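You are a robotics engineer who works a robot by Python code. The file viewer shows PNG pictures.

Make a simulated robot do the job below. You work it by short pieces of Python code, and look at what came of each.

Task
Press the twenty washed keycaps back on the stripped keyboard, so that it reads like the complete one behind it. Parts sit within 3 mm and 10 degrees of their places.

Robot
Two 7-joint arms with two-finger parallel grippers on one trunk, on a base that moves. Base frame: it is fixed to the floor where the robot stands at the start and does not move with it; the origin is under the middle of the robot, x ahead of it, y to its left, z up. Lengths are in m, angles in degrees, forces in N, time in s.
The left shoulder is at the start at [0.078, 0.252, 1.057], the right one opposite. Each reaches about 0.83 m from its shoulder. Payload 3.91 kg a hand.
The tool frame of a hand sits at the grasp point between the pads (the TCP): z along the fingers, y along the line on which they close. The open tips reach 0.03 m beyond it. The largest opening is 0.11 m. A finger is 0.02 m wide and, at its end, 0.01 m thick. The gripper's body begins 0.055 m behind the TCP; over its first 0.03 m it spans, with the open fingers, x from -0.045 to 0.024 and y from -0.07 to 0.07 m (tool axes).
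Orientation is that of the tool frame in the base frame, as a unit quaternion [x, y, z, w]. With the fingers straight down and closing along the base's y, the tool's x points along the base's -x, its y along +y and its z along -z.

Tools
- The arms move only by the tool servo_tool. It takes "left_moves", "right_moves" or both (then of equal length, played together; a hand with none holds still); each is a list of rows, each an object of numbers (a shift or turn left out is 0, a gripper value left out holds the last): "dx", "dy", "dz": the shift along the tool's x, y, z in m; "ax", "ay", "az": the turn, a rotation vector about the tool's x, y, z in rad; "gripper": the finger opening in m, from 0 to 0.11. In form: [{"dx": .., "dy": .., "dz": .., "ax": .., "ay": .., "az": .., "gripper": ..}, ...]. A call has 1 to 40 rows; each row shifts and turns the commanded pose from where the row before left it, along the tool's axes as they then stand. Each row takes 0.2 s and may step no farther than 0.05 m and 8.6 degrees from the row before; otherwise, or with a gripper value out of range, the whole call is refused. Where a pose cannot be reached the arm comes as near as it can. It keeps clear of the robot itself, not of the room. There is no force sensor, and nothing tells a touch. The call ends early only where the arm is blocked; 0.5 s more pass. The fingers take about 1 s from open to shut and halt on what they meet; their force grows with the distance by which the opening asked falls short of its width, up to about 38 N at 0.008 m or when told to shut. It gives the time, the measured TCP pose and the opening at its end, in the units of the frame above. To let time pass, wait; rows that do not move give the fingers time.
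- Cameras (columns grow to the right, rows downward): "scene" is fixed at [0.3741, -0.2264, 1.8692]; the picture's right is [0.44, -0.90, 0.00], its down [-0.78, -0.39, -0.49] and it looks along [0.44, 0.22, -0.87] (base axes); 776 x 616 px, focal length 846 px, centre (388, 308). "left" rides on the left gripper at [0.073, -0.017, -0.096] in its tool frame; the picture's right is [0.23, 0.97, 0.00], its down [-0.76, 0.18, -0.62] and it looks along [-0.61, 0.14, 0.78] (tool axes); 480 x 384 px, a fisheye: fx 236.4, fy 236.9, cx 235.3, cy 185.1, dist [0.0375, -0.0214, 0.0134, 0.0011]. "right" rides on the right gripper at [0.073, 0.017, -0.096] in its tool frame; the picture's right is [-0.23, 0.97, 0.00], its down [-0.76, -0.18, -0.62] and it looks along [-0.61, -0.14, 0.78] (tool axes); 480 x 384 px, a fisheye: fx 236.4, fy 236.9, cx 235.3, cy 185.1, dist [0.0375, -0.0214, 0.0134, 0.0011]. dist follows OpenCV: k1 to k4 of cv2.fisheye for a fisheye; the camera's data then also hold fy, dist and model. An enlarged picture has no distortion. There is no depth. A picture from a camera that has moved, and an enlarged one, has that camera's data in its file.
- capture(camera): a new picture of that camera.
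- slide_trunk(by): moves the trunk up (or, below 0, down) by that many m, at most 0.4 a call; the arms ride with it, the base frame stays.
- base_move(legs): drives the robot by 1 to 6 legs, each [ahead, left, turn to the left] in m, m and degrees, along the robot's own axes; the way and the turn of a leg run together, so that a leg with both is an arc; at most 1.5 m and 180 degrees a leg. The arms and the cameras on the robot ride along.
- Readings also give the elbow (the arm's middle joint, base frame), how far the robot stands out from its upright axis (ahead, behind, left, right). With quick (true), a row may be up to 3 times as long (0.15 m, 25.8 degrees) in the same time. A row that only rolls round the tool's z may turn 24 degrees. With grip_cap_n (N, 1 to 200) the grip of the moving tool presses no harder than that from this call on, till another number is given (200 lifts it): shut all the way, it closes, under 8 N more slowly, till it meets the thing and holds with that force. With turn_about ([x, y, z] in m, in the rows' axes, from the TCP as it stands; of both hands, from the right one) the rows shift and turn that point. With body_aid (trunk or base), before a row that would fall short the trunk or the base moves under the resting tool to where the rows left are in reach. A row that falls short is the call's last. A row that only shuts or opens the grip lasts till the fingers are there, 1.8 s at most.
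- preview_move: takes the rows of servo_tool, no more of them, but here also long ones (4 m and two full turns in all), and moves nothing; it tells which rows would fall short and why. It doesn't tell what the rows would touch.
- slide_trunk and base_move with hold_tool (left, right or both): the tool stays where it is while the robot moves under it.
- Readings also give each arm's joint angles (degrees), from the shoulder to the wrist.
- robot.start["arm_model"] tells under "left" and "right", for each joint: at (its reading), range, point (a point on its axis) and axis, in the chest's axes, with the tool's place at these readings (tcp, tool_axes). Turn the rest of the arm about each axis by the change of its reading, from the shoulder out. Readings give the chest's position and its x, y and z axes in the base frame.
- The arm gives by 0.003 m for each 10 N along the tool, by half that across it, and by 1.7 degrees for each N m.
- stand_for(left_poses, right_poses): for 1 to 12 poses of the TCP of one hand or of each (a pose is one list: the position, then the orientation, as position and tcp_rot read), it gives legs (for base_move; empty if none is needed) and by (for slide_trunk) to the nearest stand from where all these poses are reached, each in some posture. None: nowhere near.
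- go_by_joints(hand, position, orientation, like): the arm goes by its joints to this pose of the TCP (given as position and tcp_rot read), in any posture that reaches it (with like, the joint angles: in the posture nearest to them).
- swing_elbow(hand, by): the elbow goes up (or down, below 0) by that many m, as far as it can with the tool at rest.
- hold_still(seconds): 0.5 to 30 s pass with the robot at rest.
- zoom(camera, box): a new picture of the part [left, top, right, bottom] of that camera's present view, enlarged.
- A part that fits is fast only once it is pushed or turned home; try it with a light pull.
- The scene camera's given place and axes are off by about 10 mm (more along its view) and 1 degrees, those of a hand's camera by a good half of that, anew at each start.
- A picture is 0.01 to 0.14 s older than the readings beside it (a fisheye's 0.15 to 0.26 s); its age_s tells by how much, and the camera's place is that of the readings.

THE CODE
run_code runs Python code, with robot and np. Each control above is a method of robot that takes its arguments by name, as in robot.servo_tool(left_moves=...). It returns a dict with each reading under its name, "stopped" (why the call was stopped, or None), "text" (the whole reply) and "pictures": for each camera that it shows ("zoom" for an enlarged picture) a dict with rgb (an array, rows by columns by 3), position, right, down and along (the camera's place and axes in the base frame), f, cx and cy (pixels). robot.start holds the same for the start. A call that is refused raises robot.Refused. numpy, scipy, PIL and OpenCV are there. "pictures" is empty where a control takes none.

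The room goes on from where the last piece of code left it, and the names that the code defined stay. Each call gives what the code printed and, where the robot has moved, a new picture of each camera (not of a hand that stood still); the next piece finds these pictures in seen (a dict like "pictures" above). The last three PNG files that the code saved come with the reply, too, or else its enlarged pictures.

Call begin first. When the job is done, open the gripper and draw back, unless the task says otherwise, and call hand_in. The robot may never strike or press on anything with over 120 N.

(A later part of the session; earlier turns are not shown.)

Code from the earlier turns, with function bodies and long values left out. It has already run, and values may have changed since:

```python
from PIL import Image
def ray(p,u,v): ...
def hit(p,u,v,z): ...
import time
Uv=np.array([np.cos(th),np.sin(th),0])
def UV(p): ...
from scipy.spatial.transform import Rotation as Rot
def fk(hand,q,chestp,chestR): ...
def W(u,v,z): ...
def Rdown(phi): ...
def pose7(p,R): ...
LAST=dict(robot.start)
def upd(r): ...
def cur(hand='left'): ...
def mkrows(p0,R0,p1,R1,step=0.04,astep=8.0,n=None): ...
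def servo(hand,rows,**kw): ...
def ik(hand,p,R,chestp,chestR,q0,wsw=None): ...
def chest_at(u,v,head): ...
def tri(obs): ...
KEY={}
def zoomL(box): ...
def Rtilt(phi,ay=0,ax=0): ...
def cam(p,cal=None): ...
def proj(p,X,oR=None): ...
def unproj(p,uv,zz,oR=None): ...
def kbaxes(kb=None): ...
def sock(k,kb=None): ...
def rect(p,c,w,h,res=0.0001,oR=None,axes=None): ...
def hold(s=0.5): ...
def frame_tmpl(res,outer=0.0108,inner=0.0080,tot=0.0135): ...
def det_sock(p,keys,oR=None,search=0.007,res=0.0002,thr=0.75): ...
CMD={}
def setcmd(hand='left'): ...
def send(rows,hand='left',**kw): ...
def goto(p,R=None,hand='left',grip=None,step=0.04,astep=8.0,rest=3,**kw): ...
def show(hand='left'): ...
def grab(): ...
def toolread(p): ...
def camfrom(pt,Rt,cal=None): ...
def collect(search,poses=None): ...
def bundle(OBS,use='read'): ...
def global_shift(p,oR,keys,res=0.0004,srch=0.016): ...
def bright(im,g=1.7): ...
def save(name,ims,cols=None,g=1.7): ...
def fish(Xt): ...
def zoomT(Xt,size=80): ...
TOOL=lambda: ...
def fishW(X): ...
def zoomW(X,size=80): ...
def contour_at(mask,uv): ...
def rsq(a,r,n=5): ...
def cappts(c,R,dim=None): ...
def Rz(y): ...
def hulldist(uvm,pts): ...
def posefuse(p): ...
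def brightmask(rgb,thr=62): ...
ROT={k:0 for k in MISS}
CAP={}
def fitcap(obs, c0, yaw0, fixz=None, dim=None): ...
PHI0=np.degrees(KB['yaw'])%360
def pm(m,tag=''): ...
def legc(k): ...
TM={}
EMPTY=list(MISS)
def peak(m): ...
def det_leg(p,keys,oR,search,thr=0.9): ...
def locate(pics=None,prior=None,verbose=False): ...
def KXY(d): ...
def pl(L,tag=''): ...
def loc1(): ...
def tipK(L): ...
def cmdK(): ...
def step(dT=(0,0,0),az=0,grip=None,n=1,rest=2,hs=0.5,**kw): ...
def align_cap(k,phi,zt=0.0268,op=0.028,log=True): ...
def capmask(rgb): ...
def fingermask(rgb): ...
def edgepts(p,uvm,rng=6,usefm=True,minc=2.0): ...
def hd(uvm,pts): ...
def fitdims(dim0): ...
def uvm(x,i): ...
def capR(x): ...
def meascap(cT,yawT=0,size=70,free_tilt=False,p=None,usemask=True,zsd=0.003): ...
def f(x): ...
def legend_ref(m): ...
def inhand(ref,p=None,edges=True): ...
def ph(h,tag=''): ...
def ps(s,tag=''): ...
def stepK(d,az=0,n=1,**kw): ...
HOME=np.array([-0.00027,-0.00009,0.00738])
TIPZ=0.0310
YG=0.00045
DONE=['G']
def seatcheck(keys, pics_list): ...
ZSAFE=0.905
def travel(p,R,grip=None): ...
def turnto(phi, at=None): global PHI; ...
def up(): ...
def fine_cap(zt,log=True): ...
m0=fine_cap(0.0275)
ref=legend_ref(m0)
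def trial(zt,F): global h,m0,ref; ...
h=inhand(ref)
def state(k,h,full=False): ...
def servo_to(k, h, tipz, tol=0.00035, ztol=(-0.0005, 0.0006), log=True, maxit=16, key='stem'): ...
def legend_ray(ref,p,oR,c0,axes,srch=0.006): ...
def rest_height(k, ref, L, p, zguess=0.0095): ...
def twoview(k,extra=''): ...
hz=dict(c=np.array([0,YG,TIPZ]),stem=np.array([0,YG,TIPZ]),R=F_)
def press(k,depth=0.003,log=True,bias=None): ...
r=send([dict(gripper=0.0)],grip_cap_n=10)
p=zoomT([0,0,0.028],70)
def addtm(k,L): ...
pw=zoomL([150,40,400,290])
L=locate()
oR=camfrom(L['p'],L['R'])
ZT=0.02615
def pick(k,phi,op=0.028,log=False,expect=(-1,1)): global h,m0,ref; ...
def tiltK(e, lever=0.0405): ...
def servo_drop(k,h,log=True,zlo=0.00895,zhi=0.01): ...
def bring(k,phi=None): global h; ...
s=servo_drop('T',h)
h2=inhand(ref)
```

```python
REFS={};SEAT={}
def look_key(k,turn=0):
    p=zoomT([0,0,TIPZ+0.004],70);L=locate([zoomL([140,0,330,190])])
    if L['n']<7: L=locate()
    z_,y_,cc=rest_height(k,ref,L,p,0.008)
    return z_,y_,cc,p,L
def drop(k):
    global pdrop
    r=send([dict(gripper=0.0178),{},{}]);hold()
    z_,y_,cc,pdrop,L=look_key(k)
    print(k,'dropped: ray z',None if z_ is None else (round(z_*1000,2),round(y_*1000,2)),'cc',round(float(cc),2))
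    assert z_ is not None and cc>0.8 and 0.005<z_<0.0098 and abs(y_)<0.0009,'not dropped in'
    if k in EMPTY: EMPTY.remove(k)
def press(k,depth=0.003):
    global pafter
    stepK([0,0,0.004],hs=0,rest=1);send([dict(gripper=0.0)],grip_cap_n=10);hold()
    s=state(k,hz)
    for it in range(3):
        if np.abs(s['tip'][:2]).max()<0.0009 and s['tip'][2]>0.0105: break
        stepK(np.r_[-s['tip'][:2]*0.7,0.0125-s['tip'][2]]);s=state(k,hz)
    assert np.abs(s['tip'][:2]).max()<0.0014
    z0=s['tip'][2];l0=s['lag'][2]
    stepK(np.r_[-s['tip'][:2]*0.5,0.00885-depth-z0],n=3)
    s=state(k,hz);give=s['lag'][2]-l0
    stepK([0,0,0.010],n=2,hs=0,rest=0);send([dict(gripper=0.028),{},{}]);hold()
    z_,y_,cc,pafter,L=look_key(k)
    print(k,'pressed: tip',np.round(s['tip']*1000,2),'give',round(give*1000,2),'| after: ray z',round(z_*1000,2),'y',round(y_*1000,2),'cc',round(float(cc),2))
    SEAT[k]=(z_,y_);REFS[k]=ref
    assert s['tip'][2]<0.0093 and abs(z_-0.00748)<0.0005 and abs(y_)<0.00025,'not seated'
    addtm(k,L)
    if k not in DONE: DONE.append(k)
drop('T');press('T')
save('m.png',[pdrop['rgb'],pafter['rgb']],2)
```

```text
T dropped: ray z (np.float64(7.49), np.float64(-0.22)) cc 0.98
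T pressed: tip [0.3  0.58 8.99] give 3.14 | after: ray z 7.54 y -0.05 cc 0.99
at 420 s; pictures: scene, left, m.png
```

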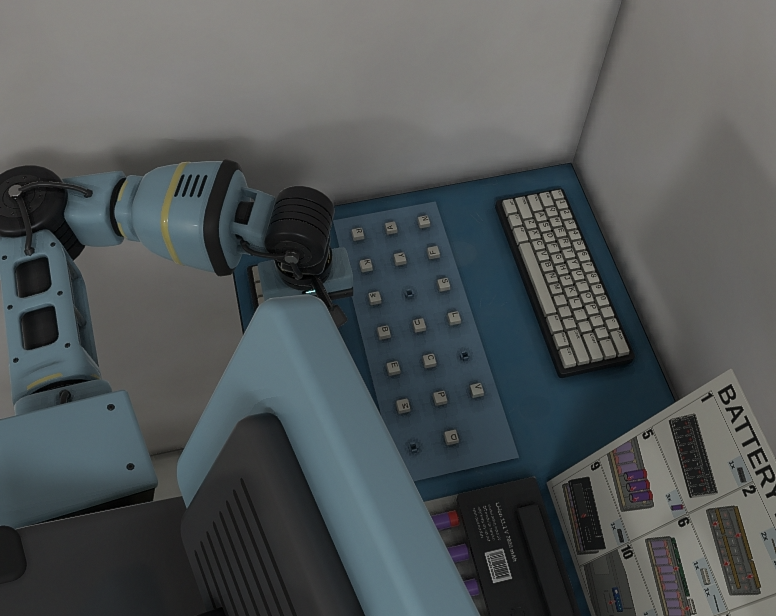

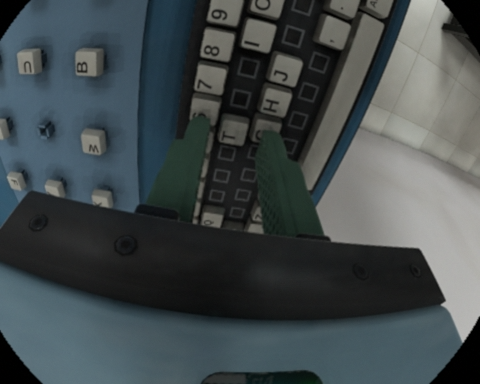

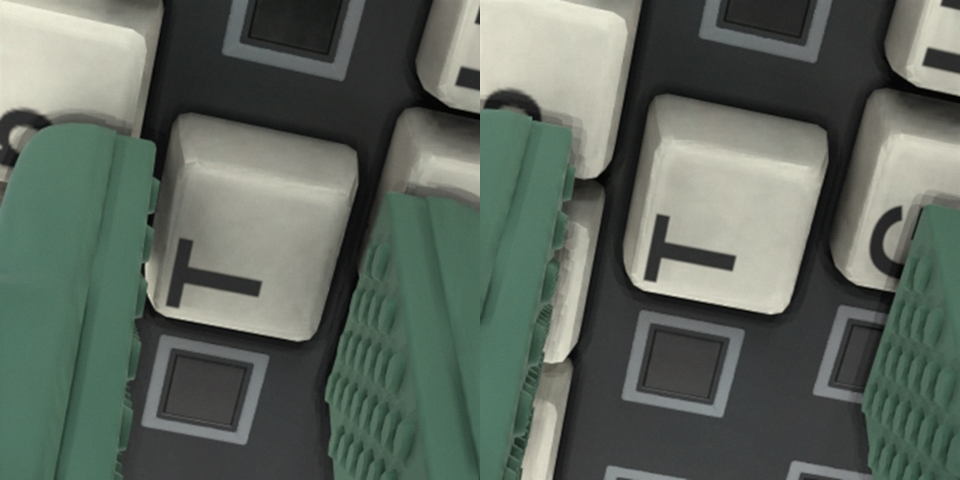

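```python
def do(k):
    t0=time.time()
    pick(k,PHI0+ROT[k]);bring(k);s=servo_drop(k,h,log=False);ps(s,k+' aligned')
    h2=inhand(ref,edges=False);assert np.abs(h2['sh']-h['sh']).max()<0.3,'moved in hand'
    drop(k);press(k);print(k,'done in',round(time.time()-t0),'s; elbow',np.round(UV(np.array(LAST['left_elbow'])),2),LAST['left_joint angles'])
    return pafter['rgb']
ims=[do(k) for k in 'EBC']
save('m.png',ims,3)
```

```text
E picked (tries 4, open 0.0158) held [ 0.82  0.47 25.71] yaw -0.4 tilt [0.3 0. ] stem [ 0.83  0.39 40.21] shift [-0.04  0.47] cc 0.992
E over stem [-0.87 -1.72  7.35] top z 21.85 tip z 16.52 yaw 0.4 lag [-1.9  -1.23 -0.48] n 17 e 0.06
 held [ 0.85  0.46 25.67] yaw -0.4 tilt [ 0.2 -0.1] stem [ 0.83  0.41 40.17] shift [-0.02  0.46] cc 0.967
E aligned stem [0.37 0.   0.21] top z 14.71 tip z 9.37 yaw 0.5 lag [-2.1  -0.77 -0.3 ] n 12 e 0.04
E dropped: ray z (np.float64(7.52), np.float64(0.05)) cc 0.99
E pressed: tip [-0.71  0.4   8.9 ] give 3.05 | after: ray z 7.47 y 0.01 cc 0.98
E done in 89 s; elbow [0.79 0.14 1.06] [105.2, 92.0, -71.2, 118.5, -88.4, 91.0, -74.8]
B picked (tries 2, open 0.0156) held [ 0.07  0.39 25.94] yaw -0.4 tilt [ 0.4 -0.3] stem [-0.    0.3  40.44] shift [0.23 0.07] cc 0.994
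B over stem [-0.65 -0.79  8.19] top z 22.69 tip z 17.57 yaw 0.4 lag [-1.02 -0.32  0.57] n 18 e 0.06
 held [ 0.11  0.38 25.88] yaw -0.3 tilt [ 0.  -0.4] stem [ 0.01  0.37 40.38] shift [0.24 0.06] cc 0.943
B aligned stem [0.29 0.1  0.08] top z 14.58 tip z 9.46 yaw 0.4 lag [-0.82  0.09  0.24] n 15 e 0.05
B dropped: ray z (np.float64(7.26), np.float64(-0.24)) cc 0.97
B pressed: tip [-0.43  0.16  9.01] give 3.16 | after: ray z 7.58 y -0.01 cc 0.99
B done in 86 s; elbow [0.78 0.11 1.07] [101.2, 96.3, -68.1, 132.4, -88.4, 89.8, -64.9]
C picked (tries 3, open 0.0161) held [-0.21  0.4  25.69] yaw -0.3 tilt [ 0.3 -0.3] stem [-0.27  0.33 40.19] shift [ 0.07 -0.16] cc 0.991
C over stem [-1.34 -1.77  9.06] top z 23.56 tip z 18.21 yaw -0.1 lag [-1.54 -1.53  1.21] n 20 e 0.05
 held [-0.18  0.42 25.65] yaw 0.2 tilt [ 0.4 -0.3] stem [-0.25  0.32 40.15] shift [ 0.09 -0.16] cc 0.974
C aligned stem [-0.17  0.23  0.11] top z 14.61 tip z 9.26 yaw 0.3 lag [-1.52 -0.37  0.25] n 15 e 0.08
C dropped: ray z (np.float64(7.49), np.float64(0.24)) cc 0.96
C pressed: tip [ 0.4  -0.94  8.93] give 3.08 | after: ray z 7.59 y -0.03 cc 0.99
C done in 77 s; elbow [0.78 0.1  1.08] [100.5, 98.4, -68.2, 126.3, -87.7, 89.3, -72.4]
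at 507 s; pictures: scene, left, m.png
```

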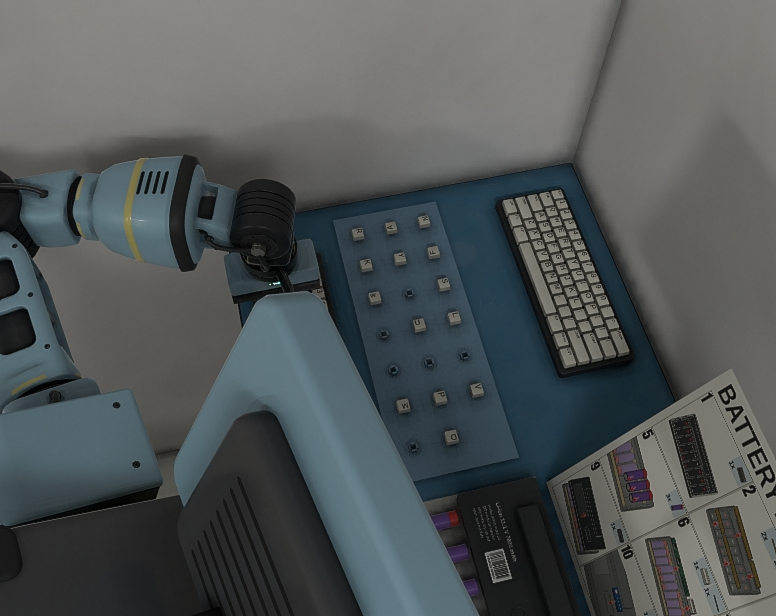

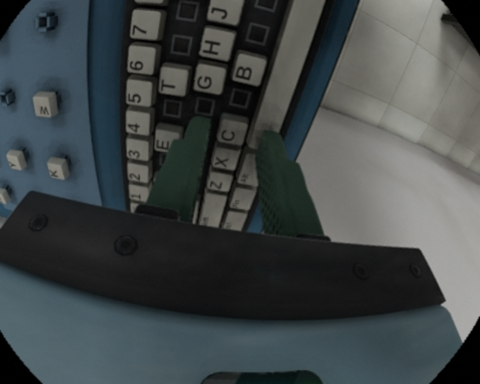

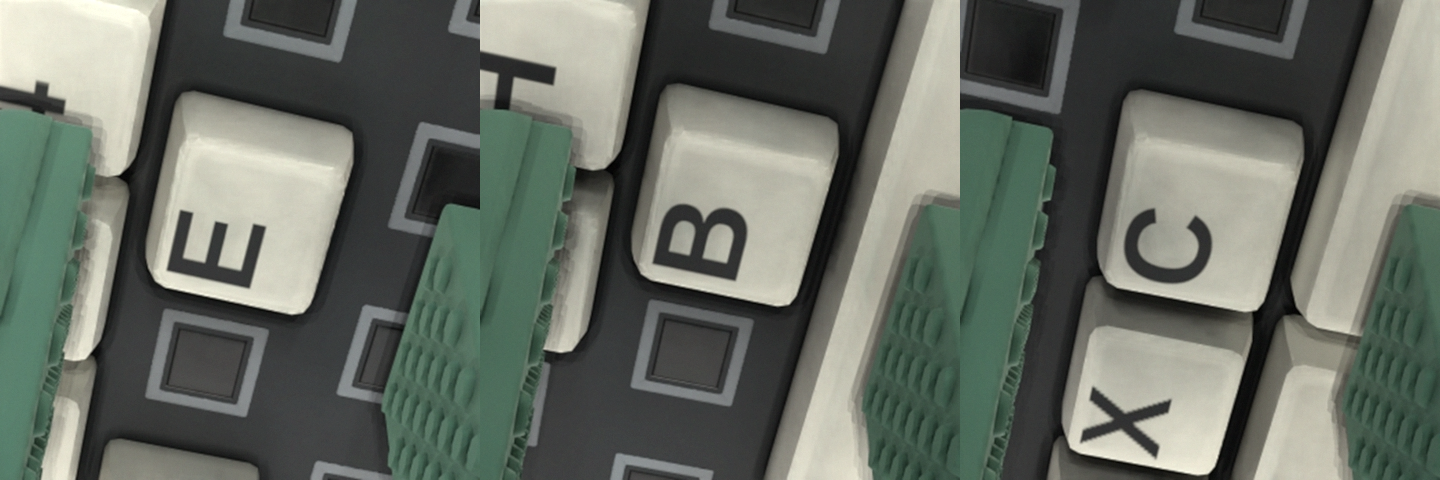

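```python
def SG(): return 1 if CMD['left'][1][:,0]@kbaxes()[0]>0 else -1
def state(k,h,full=False):
    pics=[zoomL([140,0,330,190])]
    if full: pics+=[zoomL([60,0,240,180]),zoomL([240,0,420,180])]
    try: L=locate(pics)
    except RuntimeError:
        if full: raise
        return state(k,h,True)
    if L['n']<7 and not full: return state(k,h,True)
    assert L['e']<0.25,'poor locate'
    st_=KXY(L['p']+L['R']@h['stem']-sock(k))-SG()*np.array([HOME[0],HOME[1],0]);top=KXY(L['p']+L['R']@h['c']-sock(k));tip=KXY(L['p']+L['R']@[0,YG,TIPZ]-sock(k))
    ex,ey=kbaxes();xa=L['R']@h['R'][:,0];yaw=np.arctan2(xa@ey,xa@ex)
    pc,Rc_=CMD['left'];lag=KXY(L['p']-pc)
    return dict(L=L,stem=st_,top=top,tip=tip,yaw=yaw,lag=lag)
def rest_height(k,ref,L,p,zguess=0.0095):
    oR=camfrom(L['p'],L['R']);ex,ey=kbaxes();ex=ex*SG();ey=ey*SG();base=sock(k)+ex*ref['off'][0]+ey*ref['off'][1]
    X,cc=legend_ray(ref,p,oR,base+[0,0,zguess],(ex,ey))
    if X is None: return None,None,0
    d=X-oR[0];t=((base-oR[0])@ex)/(d@ex);Q=KXY(oR[0]+t*d-base)
    return Q[2],Q[1],cc
pick('F',PHI0,expect=(1,-1));show()
up();turnto(PHI0,[*sock('F')[:2],ZSAFE])
bring('F',PHI0+180);show()
s=servo_drop('F',h,log=True);print(s['L']['keys'])
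h2=inhand(ref);ph(h2)
save('m.png',[h2['im'],bright(s['L']['pics'][0]['rgb'])],2,1)
```

```text
F picked (tries 3, open 0.0158) held [-0.43  0.4  26.16] yaw -0.3 tilt [0.3 0.1] stem [-0.4   0.34 40.66] shift [ 0.09 -0.24] cc 0.995
t 519.3 UVz [0.7868 0.6356 0.8753] err mm [ 1.2 -0.1  0.1] rot [-0.3 -0.2  0. ] phi 220.0 open 0.0158 q [110.6, 56.7, -69.9, 71.2, -99.6, 97.9, -89.1] elb [0.76 0.33 1.03]
F over stem [-2.4  -2.65  7.92] top z 22.42 tip z 17.54 yaw -179.5 lag [-2.57 -2.77  0.54] n 13 e 0.09
 held [-0.41  0.41 26.12] yaw -0.3 tilt [ 0.2 -0. ] stem [-0.42  0.36 40.62] shift [ 0.09 -0.23] cc 0.953
t 530.3 UVz [0.7158 0.4216 0.8762] err mm [ 2.  -2.   1.3] rot [0.1 0.  0.1] phi 40.1 open 0.0158 q [91.7, 95.0, -59.6, 125.3, -88.0, 88.5, 109.2] elb [0.78 0.12 1.07]
 it0 stem [ 0.09 -0.21  0.22] top z 14.72 tip z 9.84 yaw 180.0 lag [-2.53 -2.94 -0.02] n 11 e 0.08
['W', 'A', 'S', 'D', '3', '4', '5', 'Q', 'Z', 'X', 'E']
 held [-0.4   0.41 26.11] yaw -0.4 tilt [-0.   0.1] stem [-0.39  0.41 40.61] shift [ 0.09 -0.23] cc 0.959
at 530 s; pictures: scene, left, m.png
```

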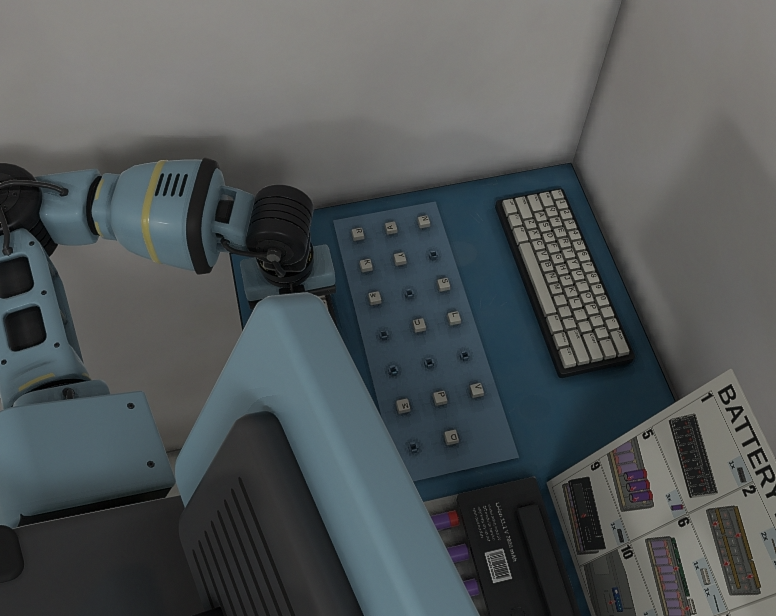

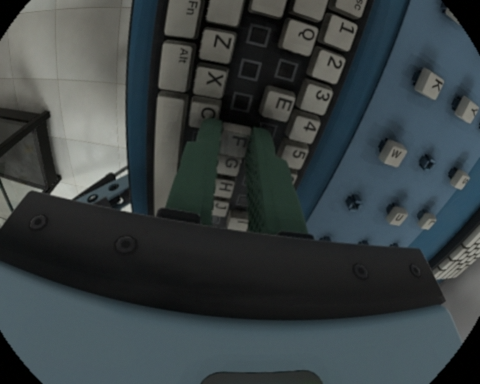

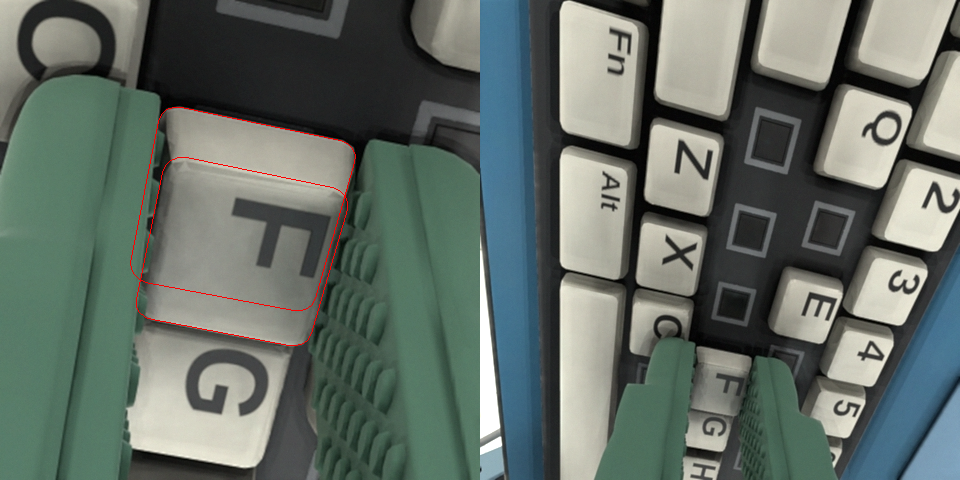

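```python
def resync(L,g=0.7):
    p,R=CMD['left'];rv=Rot.from_matrix(R.T@L['R']).as_rotvec()
    CMD['left']=(p+g*(L['p']-p),R@Rot.from_rotvec(rv*g).as_matrix())
resync(s['L'])
drop('F');press('F')
save('m.png',[pdrop['rgb'],pafter['rgb']],2)
up();turnto(PHI0,[*sock('F')[:2],ZSAFE]);hold();L=locate();pl(L);resync(L);show()
def bring(k,phi=None):
    global h
    up();turnto(PHI0 if phi is None else phi,[*sock(k)[:2],ZSAFE])
    goto(sock(k)+[0,0,0.048],step=0.012);hold()
    h=inhand(ref);s=state(k,h,True);ps(s,k+' over');resync(s['L'],0.5)
    assert h['e']>0.85 and np.abs(h['sh']).max()<1.2 and np.abs(s['stem'][:2]).max()<0.0045 and np.abs(h['tilt']).max()<0.03,('hand state',h['e'],h['sh'],h['tilt'])
    yaw=(s['yaw']+np.pi/4)%(np.pi/2)-np.pi/4
    stepK(np.r_[-s['stem'][:2],0.0104-s['tip'][2]],az=yaw-np.radians(0.25),n=2)
    return s
```

```text
F dropped: ray z (np.float64(7.64), np.float64(-0.16)) cc 0.99
F pressed: tip [-0.11  0.2   8.95] give 3.1 | after: ray z 7.53 y -0.06 cc 0.99
 tip-cmd (kb mm) [-0.02  0.58  0.44] rot [ 0.09  0.1  -0.08] read-cmd [ 1.3  1.  -1.3] n 25 e 0.06
t 547.2 UVz [0.7148 0.422  0.9037] err mm [-1.3  0.7 -1.6] rot [ 0.1 -0.1 -0.1] phi 220.6 open 0.0282 q [88.8, 95.3, -50.4, 124.9, -84.2, 93.0, -70.5] elb [0.79 0.12 1.08]
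at 547 s; pictures: scene, left, m.png
```

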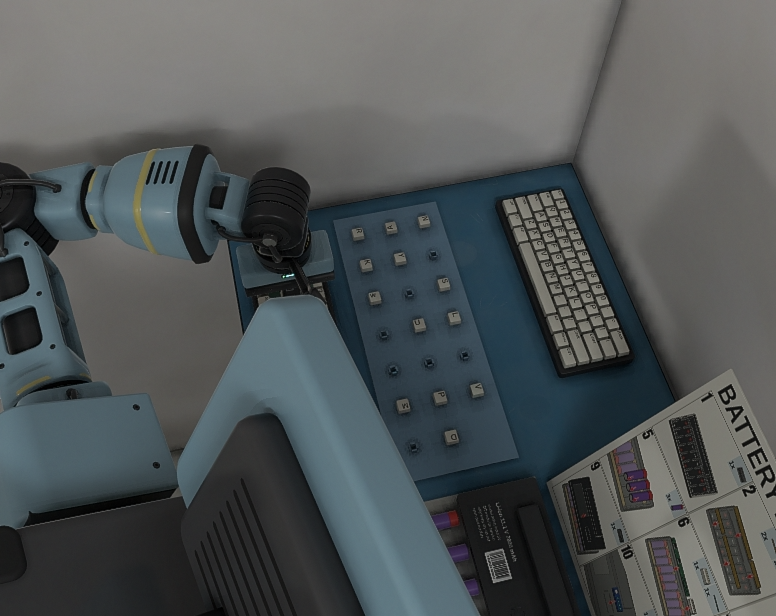

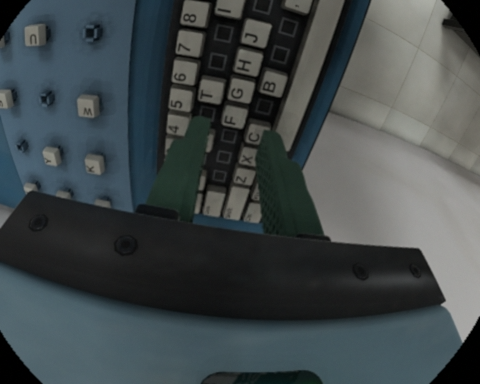

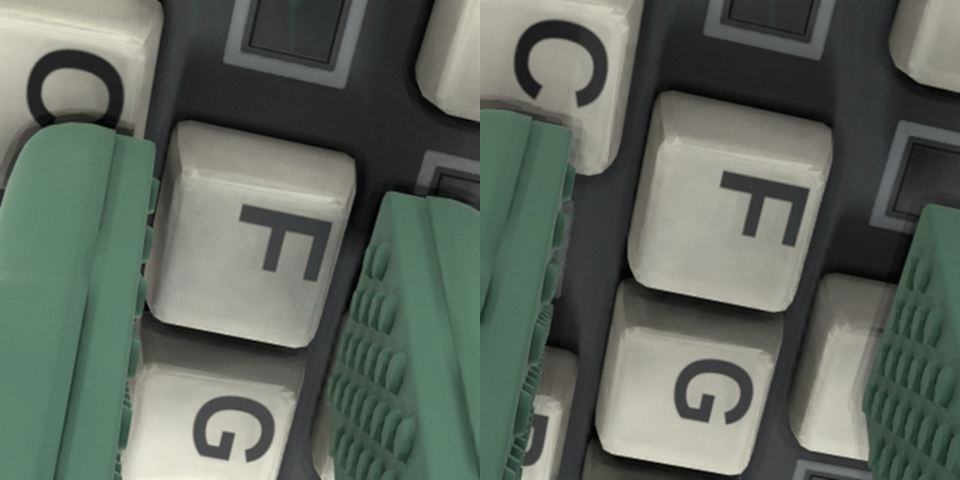

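```python
ims=[]
try:
    for k in 'YKSL': ims.append(do(k))
finally:
    if ims: save('m.png',ims,2)
```

```text
Y picked (tries 7, open 0.0159) held [ 0.65  0.43 25.43] yaw -0.4 tilt [ 0.2 -0.1] stem [ 0.62  0.39 39.93] shift [-0.01 -0.35] cc 0.991
Y over stem [1.96 0.54 7.2 ] top z 21.7 tip z 16.1 yaw 0.6 lag [ 1.1   0.87 -0.9 ] n 15 e 0.08
Y aligned stem [-0.19  0.11  0.82] top z 15.32 tip z 9.72 yaw 0.1 lag [ 0.26  0.64 -0.56] n 12 e 0.06
Y dropped: ray z (np.float64(7.3), np.float64(0.11)) cc 0.97
Y pressed: tip [-0.55  0.18  8.96] give 3.12 | after: ray z 7.52 y 0.01 cc 0.99
Y done in 89 s; elbow [0.79 0.15 1.05] [87.5, 88.8, -51.4, 127.2, -88.5, 93.2, -63.6]
K picked (tries 4, open 0.0160) held [-0.42  0.42 25.91] yaw -0.2 tilt [ 0.2 -0.1] stem [-0.44  0.36 40.41] shift [ 0.04 -0.51] cc 0.99
K over stem [-0.94  1.03  8.21] top z 22.71 tip z 17.61 yaw 0.4 lag [-0.68  1.49  0.6 ] n 12 e 0.05
K aligned stem [-0.37 -0.15  0.09] top z 14.59 tip z 9.47 yaw 0.5 lag [0.74 0.07 0.44] n 10 e 0.05
K dropped: ray z (np.float64(7.18), np.float64(-0.15)) cc 0.99
K pressed: tip [-0.52  0.5   9.06] give 3.21 | after: ray z 7.52 y -0.01 cc 0.99
K done in 108 s; elbow [0.79 0.16 1.05] [86.7, 88.0, -50.1, 136.1, -88.3, 94.2, -53.9]
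S picked (tries 1, open 0.0156) held [ 0.28  0.4  26.05] yaw -0.4 tilt [ 0.1 -0.2] stem [ 0.24  0.36 40.55] shift [0.11 0.11] cc 0.995
S over stem [ 0.99 -1.22  6.63] top z 21.13 tip z 16.17 yaw 0.2 lag [ 0.59 -0.94 -0.83] n 17 e 0.07
S aligned stem [-0.22  0.11  0.43] top z 14.93 tip z 9.97 yaw 0.3 lag [ 0.19 -0.3   0.48] n 14 e 0.07
S dropped: ray z (np.float64(7.43), np.float64(0.05)) cc 0.98
S pressed: tip [-0.63 -0.03  8.92] give 3.07 | after: ray z 7.53 y 0.0 cc 0.98
S done in 64 s; elbow [0.78 0.11 1.08] [89.5, 96.9, -56.8, 119.5, -87.2, 88.3, -78.0]
L picked (tries 2, open 0.0158) held [-0.34  0.39 26.02] yaw -0.1 tilt [ 0.1 -0.1] stem [-0.35  0.37 40.52] shift [-0.06 -0.02] cc 0.99
L over stem [0.5  0.06 8.6 ] top z 23.1 tip z 18.07 yaw 0.1 lag [0.46 0.37 1.07] n 8 e 0.1
L aligned stem [-0.31  0.14  0.38] top z 14.87 tip z 9.84 yaw 0.1 lag [0.33 1.24 0.24] n 8 e 0.11
L dropped: ray z (np.float64(6.94), np.float64(0.02)) cc 0.99
L pressed: tip [-0.33  0.05  8.81] give 2.96 | after: ray z 7.44 y 0.02 cc 0.99
L done in 84 s; elbow [0.79 0.17 1.05] [92.5, 86.4, -55.6, 137.9, -87.6, 93.9, -50.3]
at 670 s; pictures: scene, left, m.png
```

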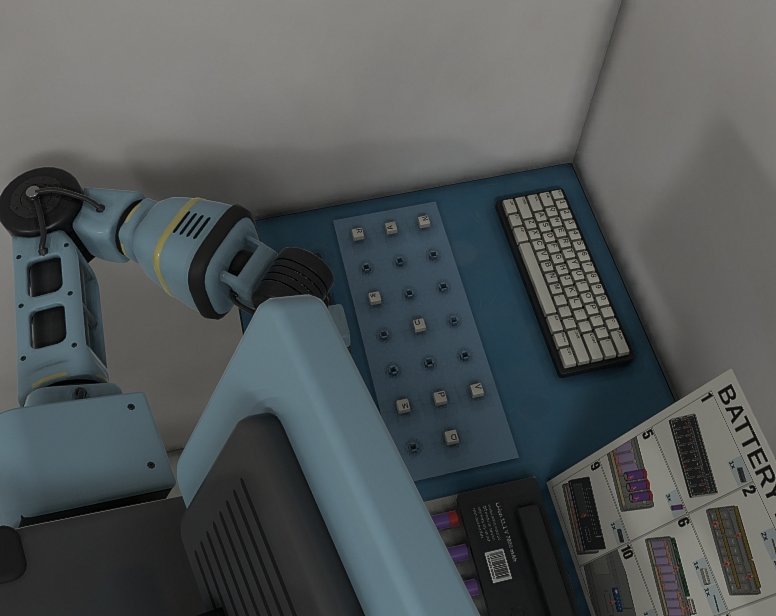

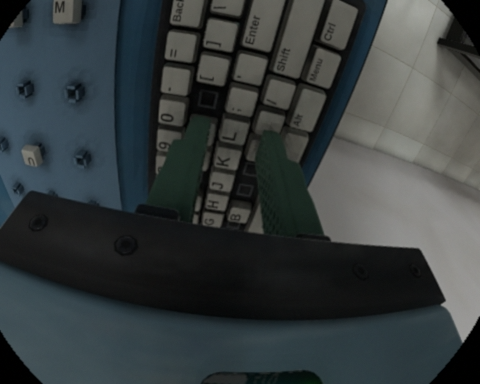

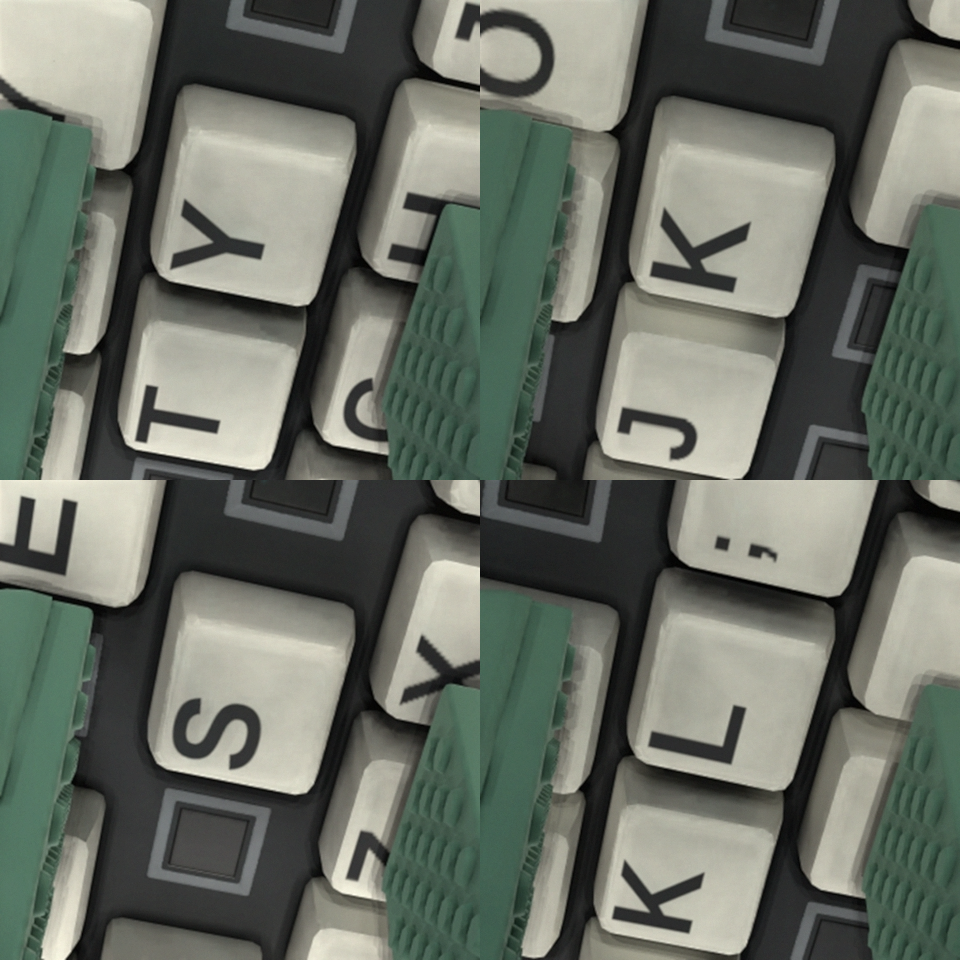

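```python
KEY.update({'Back':(13.5,2),'\\':(14.0,1),'Enter':(13.25,0),'RShift':(12.75,-1),'RAlt':(11.25,-2),'Menu':(12.5,-2)})
up();goto(sock('P')+[0,0,0.10]+kbaxes()[0]*0.0,Rdown(PHI0),grip=0.08);hold()
L=locate([zoomL([140,40,330,230]),zoomL([150,0,330,180])]);pl(L);print(L['keys'])
oR=camfrom(L['p'],L['R']);ims=[];NEW={}
for k in ['Back','\\','Enter','RShift','RAlt','Menu',"'",'.','-','=','[',']',';','/']:
    u,v=fish(L['R'].T@(legc(k)-L['p']));p=zoomL([int(u)-30,max(0,int(v)-30),int(u)+30,max(0,int(v)-30)+60])
    im,_=rect(p,legc(k),0.011,0.011,0.0001,oR);g=im.astype(np.float32).mean(2);NEW[k]=(g/np.percentile(g,80)).astype(np.float32);ims.append(im)
save('m.png',ims,7)
```

```text
tip-cmd (kb mm) [-1.13  1.47  0.63] rot [ 0.11 -0.05 -0.08] read-cmd [-1.1  0.9  0.2] n 31 e 0.07
['U', 'P', 'N', 'M', '4', '5', '6', '7', '8', '9', '0', '=', 'I', 'O', '[', ']', 'J', ';', 'X', ',', '/', 'G', 'H', 'T', 'E', 'B', 'C', 'F', 'Y', 'K', 'L']
at 673 s; pictures: scene, left, m.png
```

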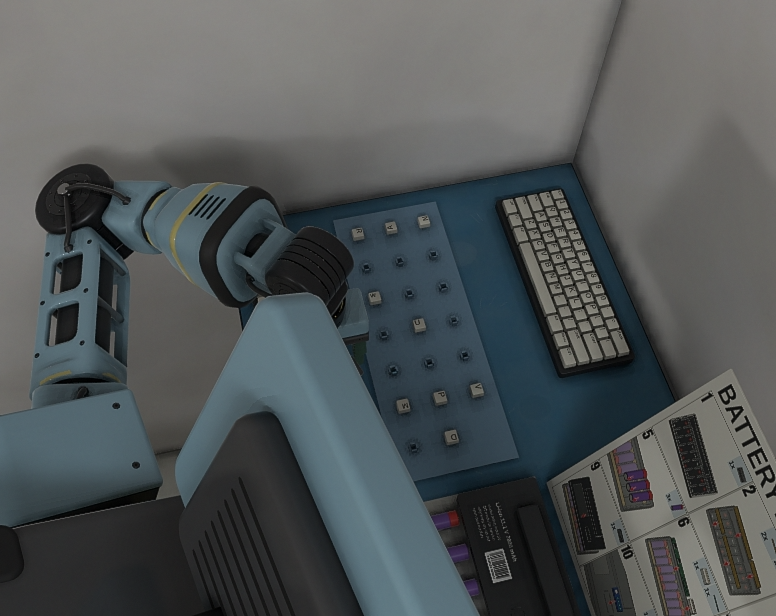

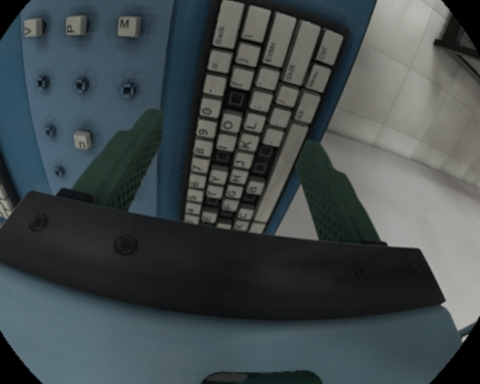

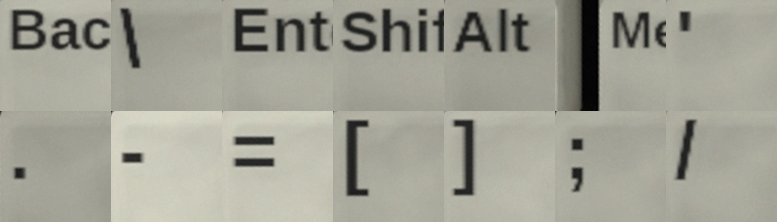

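```python
for k,v in NEW.items():
    if k not in ('Menu','.'): TM[k]=v
resync(L)
ims=[]
try:
    for k in 'PVWU': ims.append(do(k))
finally:
    if ims: save('m.png',ims,2)
```

```text
P picked (tries 3, open 0.0155) held [ 0.17  0.41 25.61] yaw -0.3 tilt [ 0.1 -0.3] stem [ 0.1   0.38 40.11] shift [0.86 0.15] cc 0.99
P over stem [ 2.   -0.09  8.26] top z 22.76 tip z 17.35 yaw 0.5 lag [1.71 0.22 0.35] n 8 e 0.05
P aligned stem [ 0.13 -0.4   0.28] top z 14.78 tip z 9.36 yaw 0.1 lag [ 0.11 -0.25 -0.24] n 8 e 0.06
P dropped: ray z (np.float64(7.6), np.float64(-0.1)) cc 0.97
P pressed: tip [ 0.12 -0.6   8.84] give 3.0 | after: ray z 7.59 y -0.09 cc 0.99
P done in 82 s; elbow [0.79 0.2  1.04] [103.1, 81.0, -65.8, 136.2, -88.1, 95.4, -47.1]
V picked (tries 3, open 0.0158) held [-0.18  0.4  26.4 ] yaw -0.3 tilt [ 0.1 -0.2] stem [-0.23  0.37 40.9 ] shift [ 0.13 -0.26] cc 0.988
V over stem [ 0.32 -0.52  7.54] top z 22.04 tip z 17.39 yaw -0.1 lag [ 0.09 -0.27  0.39] n 20 e 0.06
V aligned stem [-0.03 -0.08 -0.39] top z 14.11 tip z 9.47 yaw 0.5 lag [-0.53 -0.56 -0.83] n 15 e 0.05
V dropped: ray z (np.float64(7.58), np.float64(0.02)) cc 0.95
V pressed: tip [-0.18  0.07  8.93] give 3.08 | after: ray z 7.64 y -0.02 cc 0.99
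V done in 85 s; elbow [0.78 0.1  1.07] [102.6, 98.7, -68.3, 129.4, -86.1, 88.7, -70.0]
W picked (tries 2, open 0.0158) held [-0.51  0.39 26.09] yaw -0.4 tilt [ 0.3 -0.3] stem [-0.6   0.31 40.59] shift [-0.02 -0.07] cc 0.992
W over stem [-2.23 -0.47  6.17] top z 20.67 tip z 15.76 yaw 0.4 lag [-1.75 -0.36 -1.24] n 17 e 0.07
W aligned stem [-0.26  0.19 -0.27] top z 14.23 tip z 9.33 yaw 0.4 lag [-0.12 -0.08 -0.31] n 12 e 0.07
W dropped: ray z (np.float64(7.9), np.float64(-0.21)) cc 0.98
W pressed: tip [-0.01 -0.25  9.01] give 3.16 | after: ray z 7.6 y -0.02 cc 0.99
W done in 96 s; elbow [0.79 0.13 1.07] [92.2, 92.3, -59.1, 114.9, -88.0, 90.7, -78.4]
U picked (tries 2, open 0.0157) held [-0.71  0.39 25.67] yaw -0.4 tilt [ 0.1 -0.3] stem [-0.8   0.37 40.17] shift [ 0.01 -0.03] cc 0.986
U over stem [-0.49 -0.85  7.08] top z 21.58 tip z 16.28 yaw 0.6 lag [-0.23 -0.4  -0.72] n 17 e 0.17
U aligned stem [ 0.23  0.01 -0.1 ] top z 14.4 tip z 9.09 yaw 0.1 lag [0.47 0.13 0.36] n 11 e 0.22
U dropped: ray z (np.float64(7.2), np.float64(-0.02)) cc 0.96
U pressed: tip [ 0.53 -0.06  8.72] give 2.88 | after: ray z 7.46 y 0.02 cc 0.99
U done in 105 s; elbow [0.79 0.16 1.06] [93.4, 87.6, -58.6, 129.7, -88.8, 92.0, -60.1]
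at 809 s; pictures: scene, left, m.png
```

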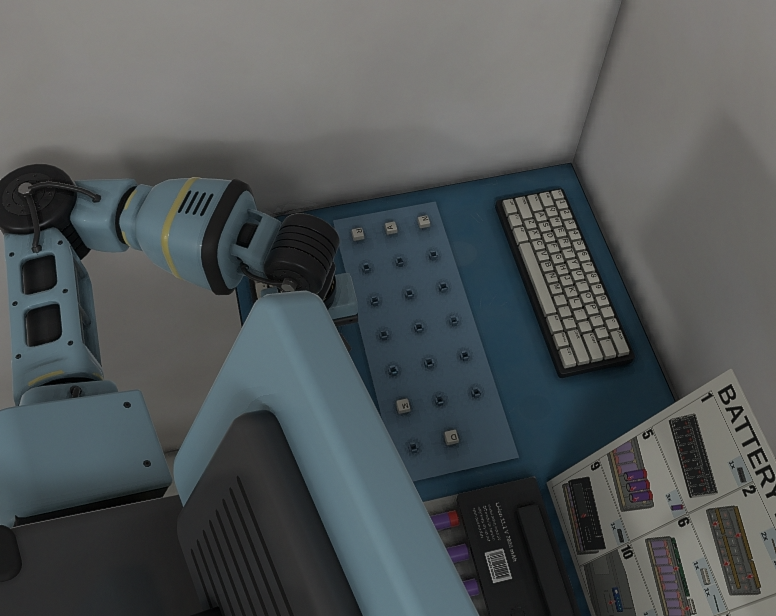

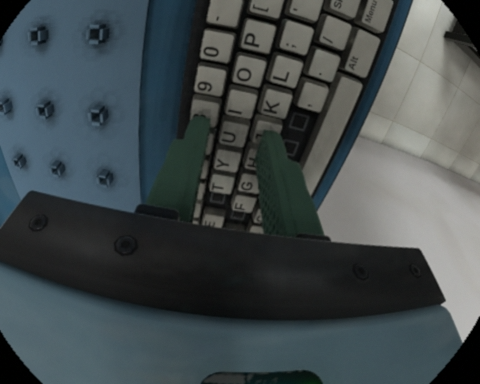

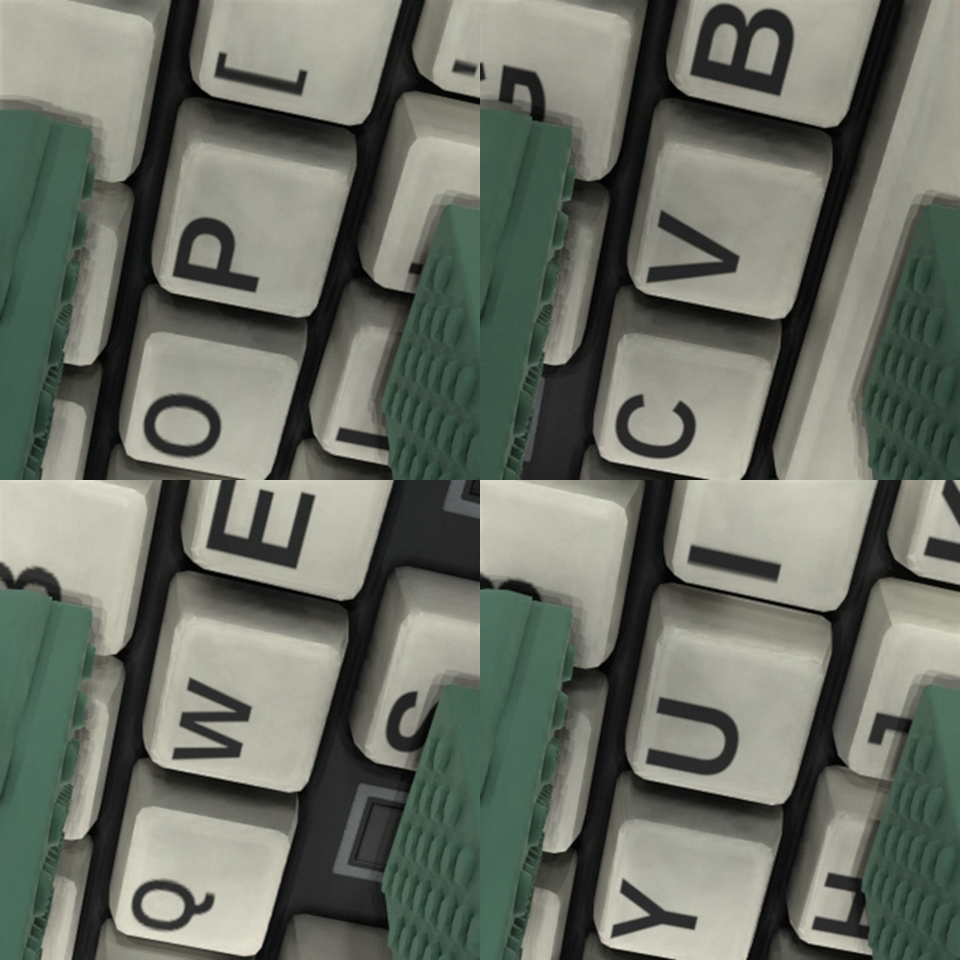

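```python
def state(k,h,full=False):
    pics=[zoomL([140,0,330,190])]
    if full: pics+=[zoomL([60,0,240,180]),zoomL([240,0,420,180])]
    try: L=locate(pics)
    except RuntimeError:
        if full: raise
        return state(k,h,True)
    if L['n']<7 and not full: return state(k,h,True)
    assert L['e']<0.4,'poor locate'
    st_=KXY(L['p']+L['R']@h['stem']-sock(k))-SG()*np.array([HOME[0],HOME[1],0]);top=KXY(L['p']+L['R']@h['c']-sock(k));tip=KXY(L['p']+L['R']@[0,YG,TIPZ]-sock(k))
    ex,ey=kbaxes();xa=L['R']@h['R'][:,0];yaw=np.arctan2(xa@ey,xa@ex)
    pc,Rc_=CMD['left'];lag=KXY(L['p']-pc)
    return dict(L=L,stem=st_,top=top,tip=tip,yaw=yaw,lag=lag)
ims=[]
try:
    for k in 'MD': ims.append(do(k))
finally:
    if ims: save('m.png',ims,2)
```

```text
M picked (tries 1, open 0.0158) held [ 0.03  0.31 26.17] yaw -0.1 tilt [0. 0.] stem [ 0.04  0.3  40.67] shift [ 0.1  -0.49] cc 0.988
M over stem [0.67 0.27 8.49] top z 22.99 tip z 18.12 yaw -0.0 lag [0.37 0.39 1.12] n 19 e 0.14
M aligned stem [ 0.22  0.4  -0.34] top z 14.16 tip z 9.29 yaw 0.5 lag [ 1.07  1.   -0.81] n 15 e 0.12
M dropped: ray z (np.float64(8.01), np.float64(0.01)) cc 0.97
M pressed: tip [-0.86 -0.87  8.86] give 3.01 | after: ray z 7.72 y -0.05 cc 0.98
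M done in 84 s; elbow [0.79 0.13 1.07] [91.9, 93.4, -58.6, 137.7, -88.5, 90.1, -56.3]
D picked (tries 2, open 0.0158) held [-0.36  0.42 26.02] yaw -0.5 tilt [ 0.  -0.1] stem [-0.39  0.41 40.52] shift [-0.02 -0.44] cc 0.987
D over stem [ 0.21 -0.73  8.23] top z 22.73 tip z 17.73 yaw 0.5 lag [ 0.28 -0.47  0.73] n 17 e 0.08
D aligned stem [ 0.23 -0.01 -0.16] top z 14.33 tip z 9.34 yaw 0.6 lag [-0.13 -0.14 -0.87] n 14 e 0.06
D dropped: ray z (np.float64(7.5), np.float64(0.34)) cc 0.98
D pressed: tip [-0.06 -0.44  8.86] give 3.01 | after: ray z 7.55 y 0.04 cc 0.99
D done in 90 s; elbow [0.78 0.11 1.07] [100.8, 95.9, -68.2, 122.1, -87.5, 88.9, -75.1]
at 871 s; pictures: scene, left, m.png
```

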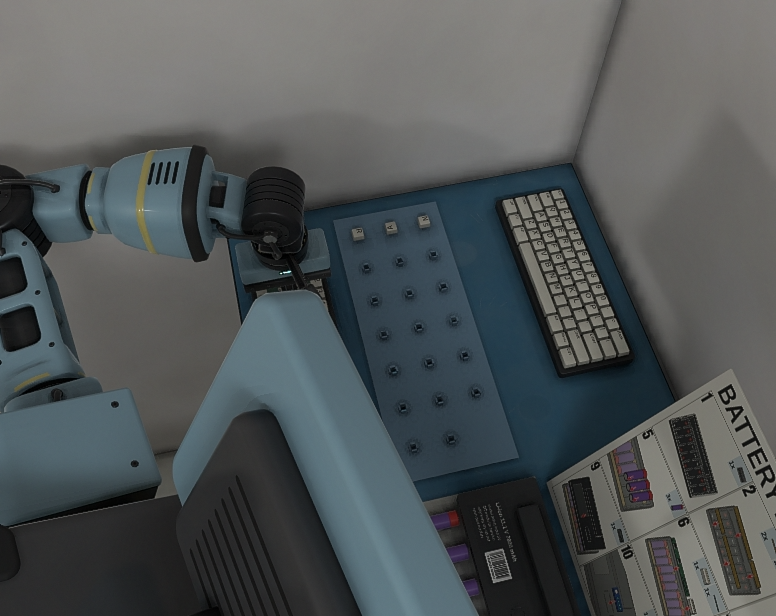

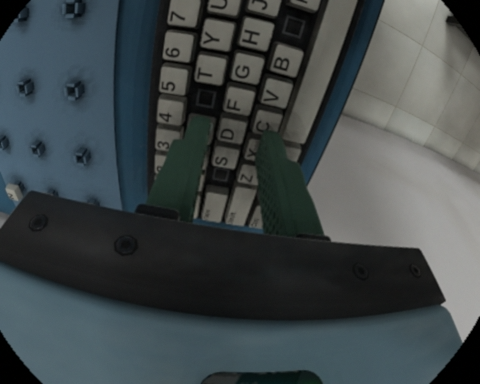

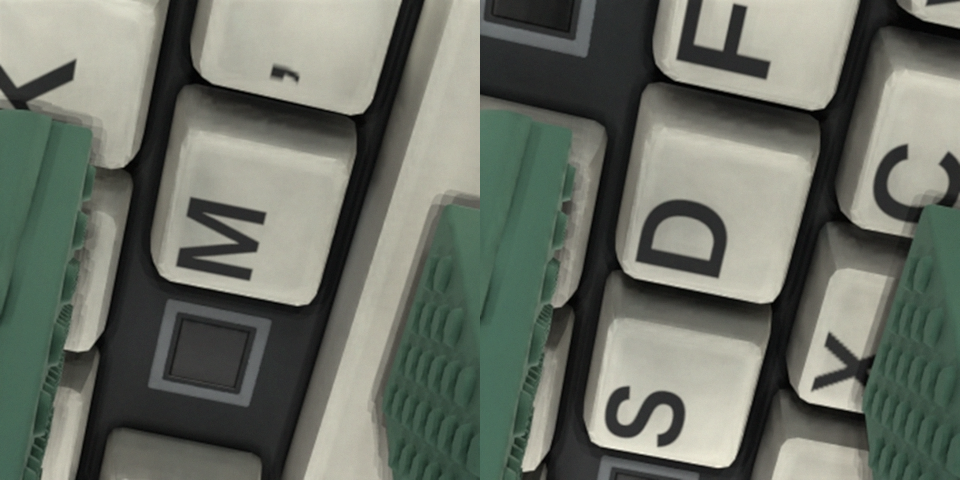

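```python
up()
p0,R0=CMD['left']
for k in 'RAN':
    print(k,UV(CAP[k]),robot.preview_move(left_moves=mkrows(p0,R0,CAP[k]+[0,0,0.026],Rdown(PHI0)))['text'])
turnto(PHI0,CAP['R']*[1,1,0]+[0,0,ZSAFE]-Uv*0.03)
goto(CAP['R']*[1,1,0]+[0,0,ZSAFE],step=0.008);hold();show()
c1=np.array(LAST['chest position']);c2=np.array(LAST['chest axes']).T
t_,Rt_,pts=fk('left',LAST['left_joint angles'],c1,c2);print([np.round(UV(q),3) for q in pts[3:]])
zs=robot.zoom(camera='scene',box=[120,40,480,300])
```

```text
R [0.8432 0.5329 0.8381] every row is in reach
A [0.844  0.5829 0.8381] every row is in reach
N [0.8449 0.6329 0.8381] every row is in reach
t 875.3 UVz [0.8421 0.5316 0.9046] err mm [-1.1 -1.3 -0.4] rot [-0.  -0.3 -0.2] phi 220.7 open 0.0281 q [110.8, 74.9, -69.7, 83.6, -94.2, 98.8, -93.5] elb [0.79 0.23 1.05]
[array([0.788, 0.231, 1.049]), array([0.825, 0.326, 1.061]), array([0.842, 0.531, 1.093]), array([0.842, 0.531, 1.038])]
at 875 s; pictures: scene, left, 1872_zoom.png
```

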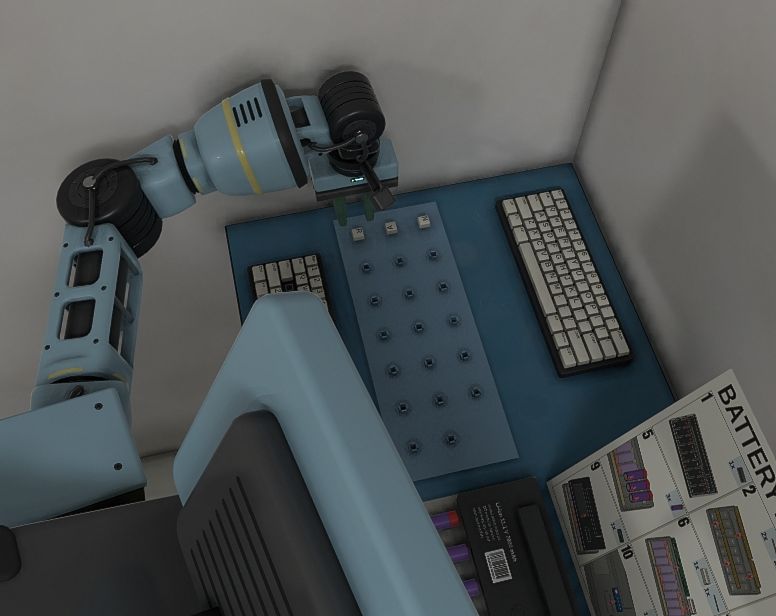

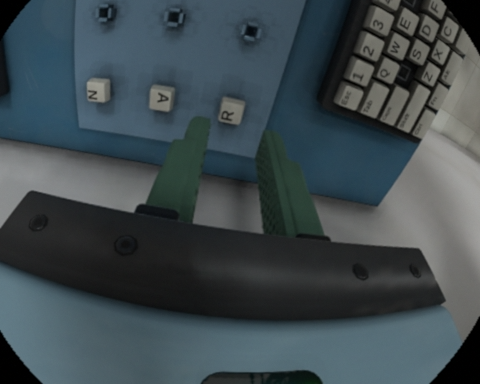

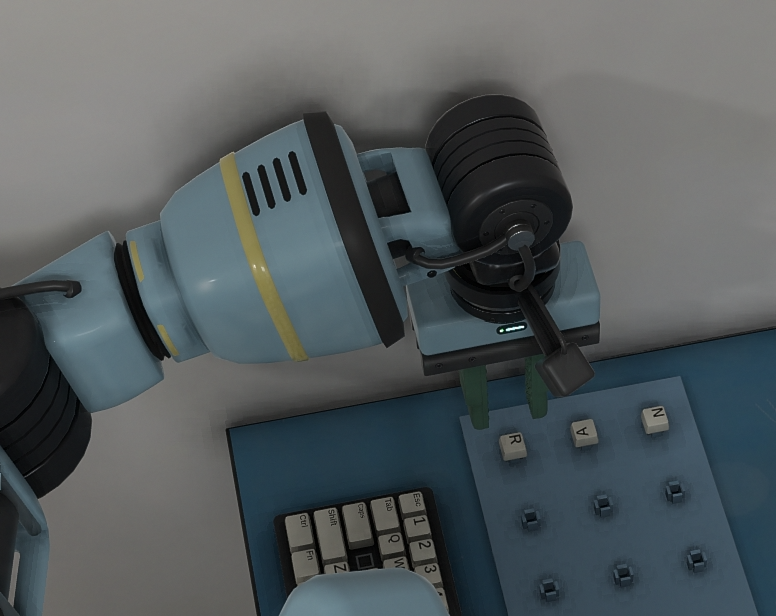

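```python
ims=[]
try:
    for k in 'RN': ims.append(do(k))
finally:
    if ims: save('m.png',ims,2)
```

```text
R picked (tries 7, open 0.0158) held [-0.27  0.41 25.58] yaw -0.4 tilt [ 0.2 -0.2] stem [-0.31  0.36 40.08] shift [-0.   -0.08] cc 0.992
R over stem [ 1.66 -1.26  7.22] top z 21.72 tip z 16.28 yaw 0.4 lag [ 1.67 -1.06 -0.72] n 15 e 0.07
R aligned stem [-0.06  0.19  0.64] top z 15.14 tip z 9.7 yaw -0.0 lag [-0.54  0.59 -0.76] n 11 e 0.06
R dropped: ray z (np.float64(7.46), np.float64(0.08)) cc 0.99
R pressed: tip [-1.08  0.41  8.85] give 3.0 | after: ray z 7.54 y -0.0 cc 0.99
R done in 89 s; elbow [0.79 0.14 1.06] [101.5, 91.0, -67.5, 121.6, -88.8, 91.7, -71.1]
N picked (tries 1, open 0.0158) held [-0.03  0.38 26.3 ] yaw -0.2 tilt [ 0.2 -0.2] stem [-0.09  0.32 40.8 ] shift [ 0.19 -0.22] cc 0.995
N over stem [-0.33  1.14  6.96] top z 21.46 tip z 16.67 yaw -0.1 lag [-0.48  1.53 -0.33] n 19 e 0.13
N aligned stem [ 0.36 -0.07 -0.43] top z 14.07 tip z 9.28 yaw 0.4 lag [-0.36 -0.1  -0.3 ] n 14 e 0.13
N dropped: ray z (np.float64(7.04), np.float64(-0.11)) cc 0.96
N pressed: tip [0.26 0.64 8.96] give 3.12 | after: ray z 7.59 y -0.01 cc 0.99
N done in 69 s; elbow [0.78 0.12 1.07] [98.7, 95.2, -65.5, 135.1, -87.9, 89.4, -61.0]
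at 937 s; pictures: scene, left, m.png
```

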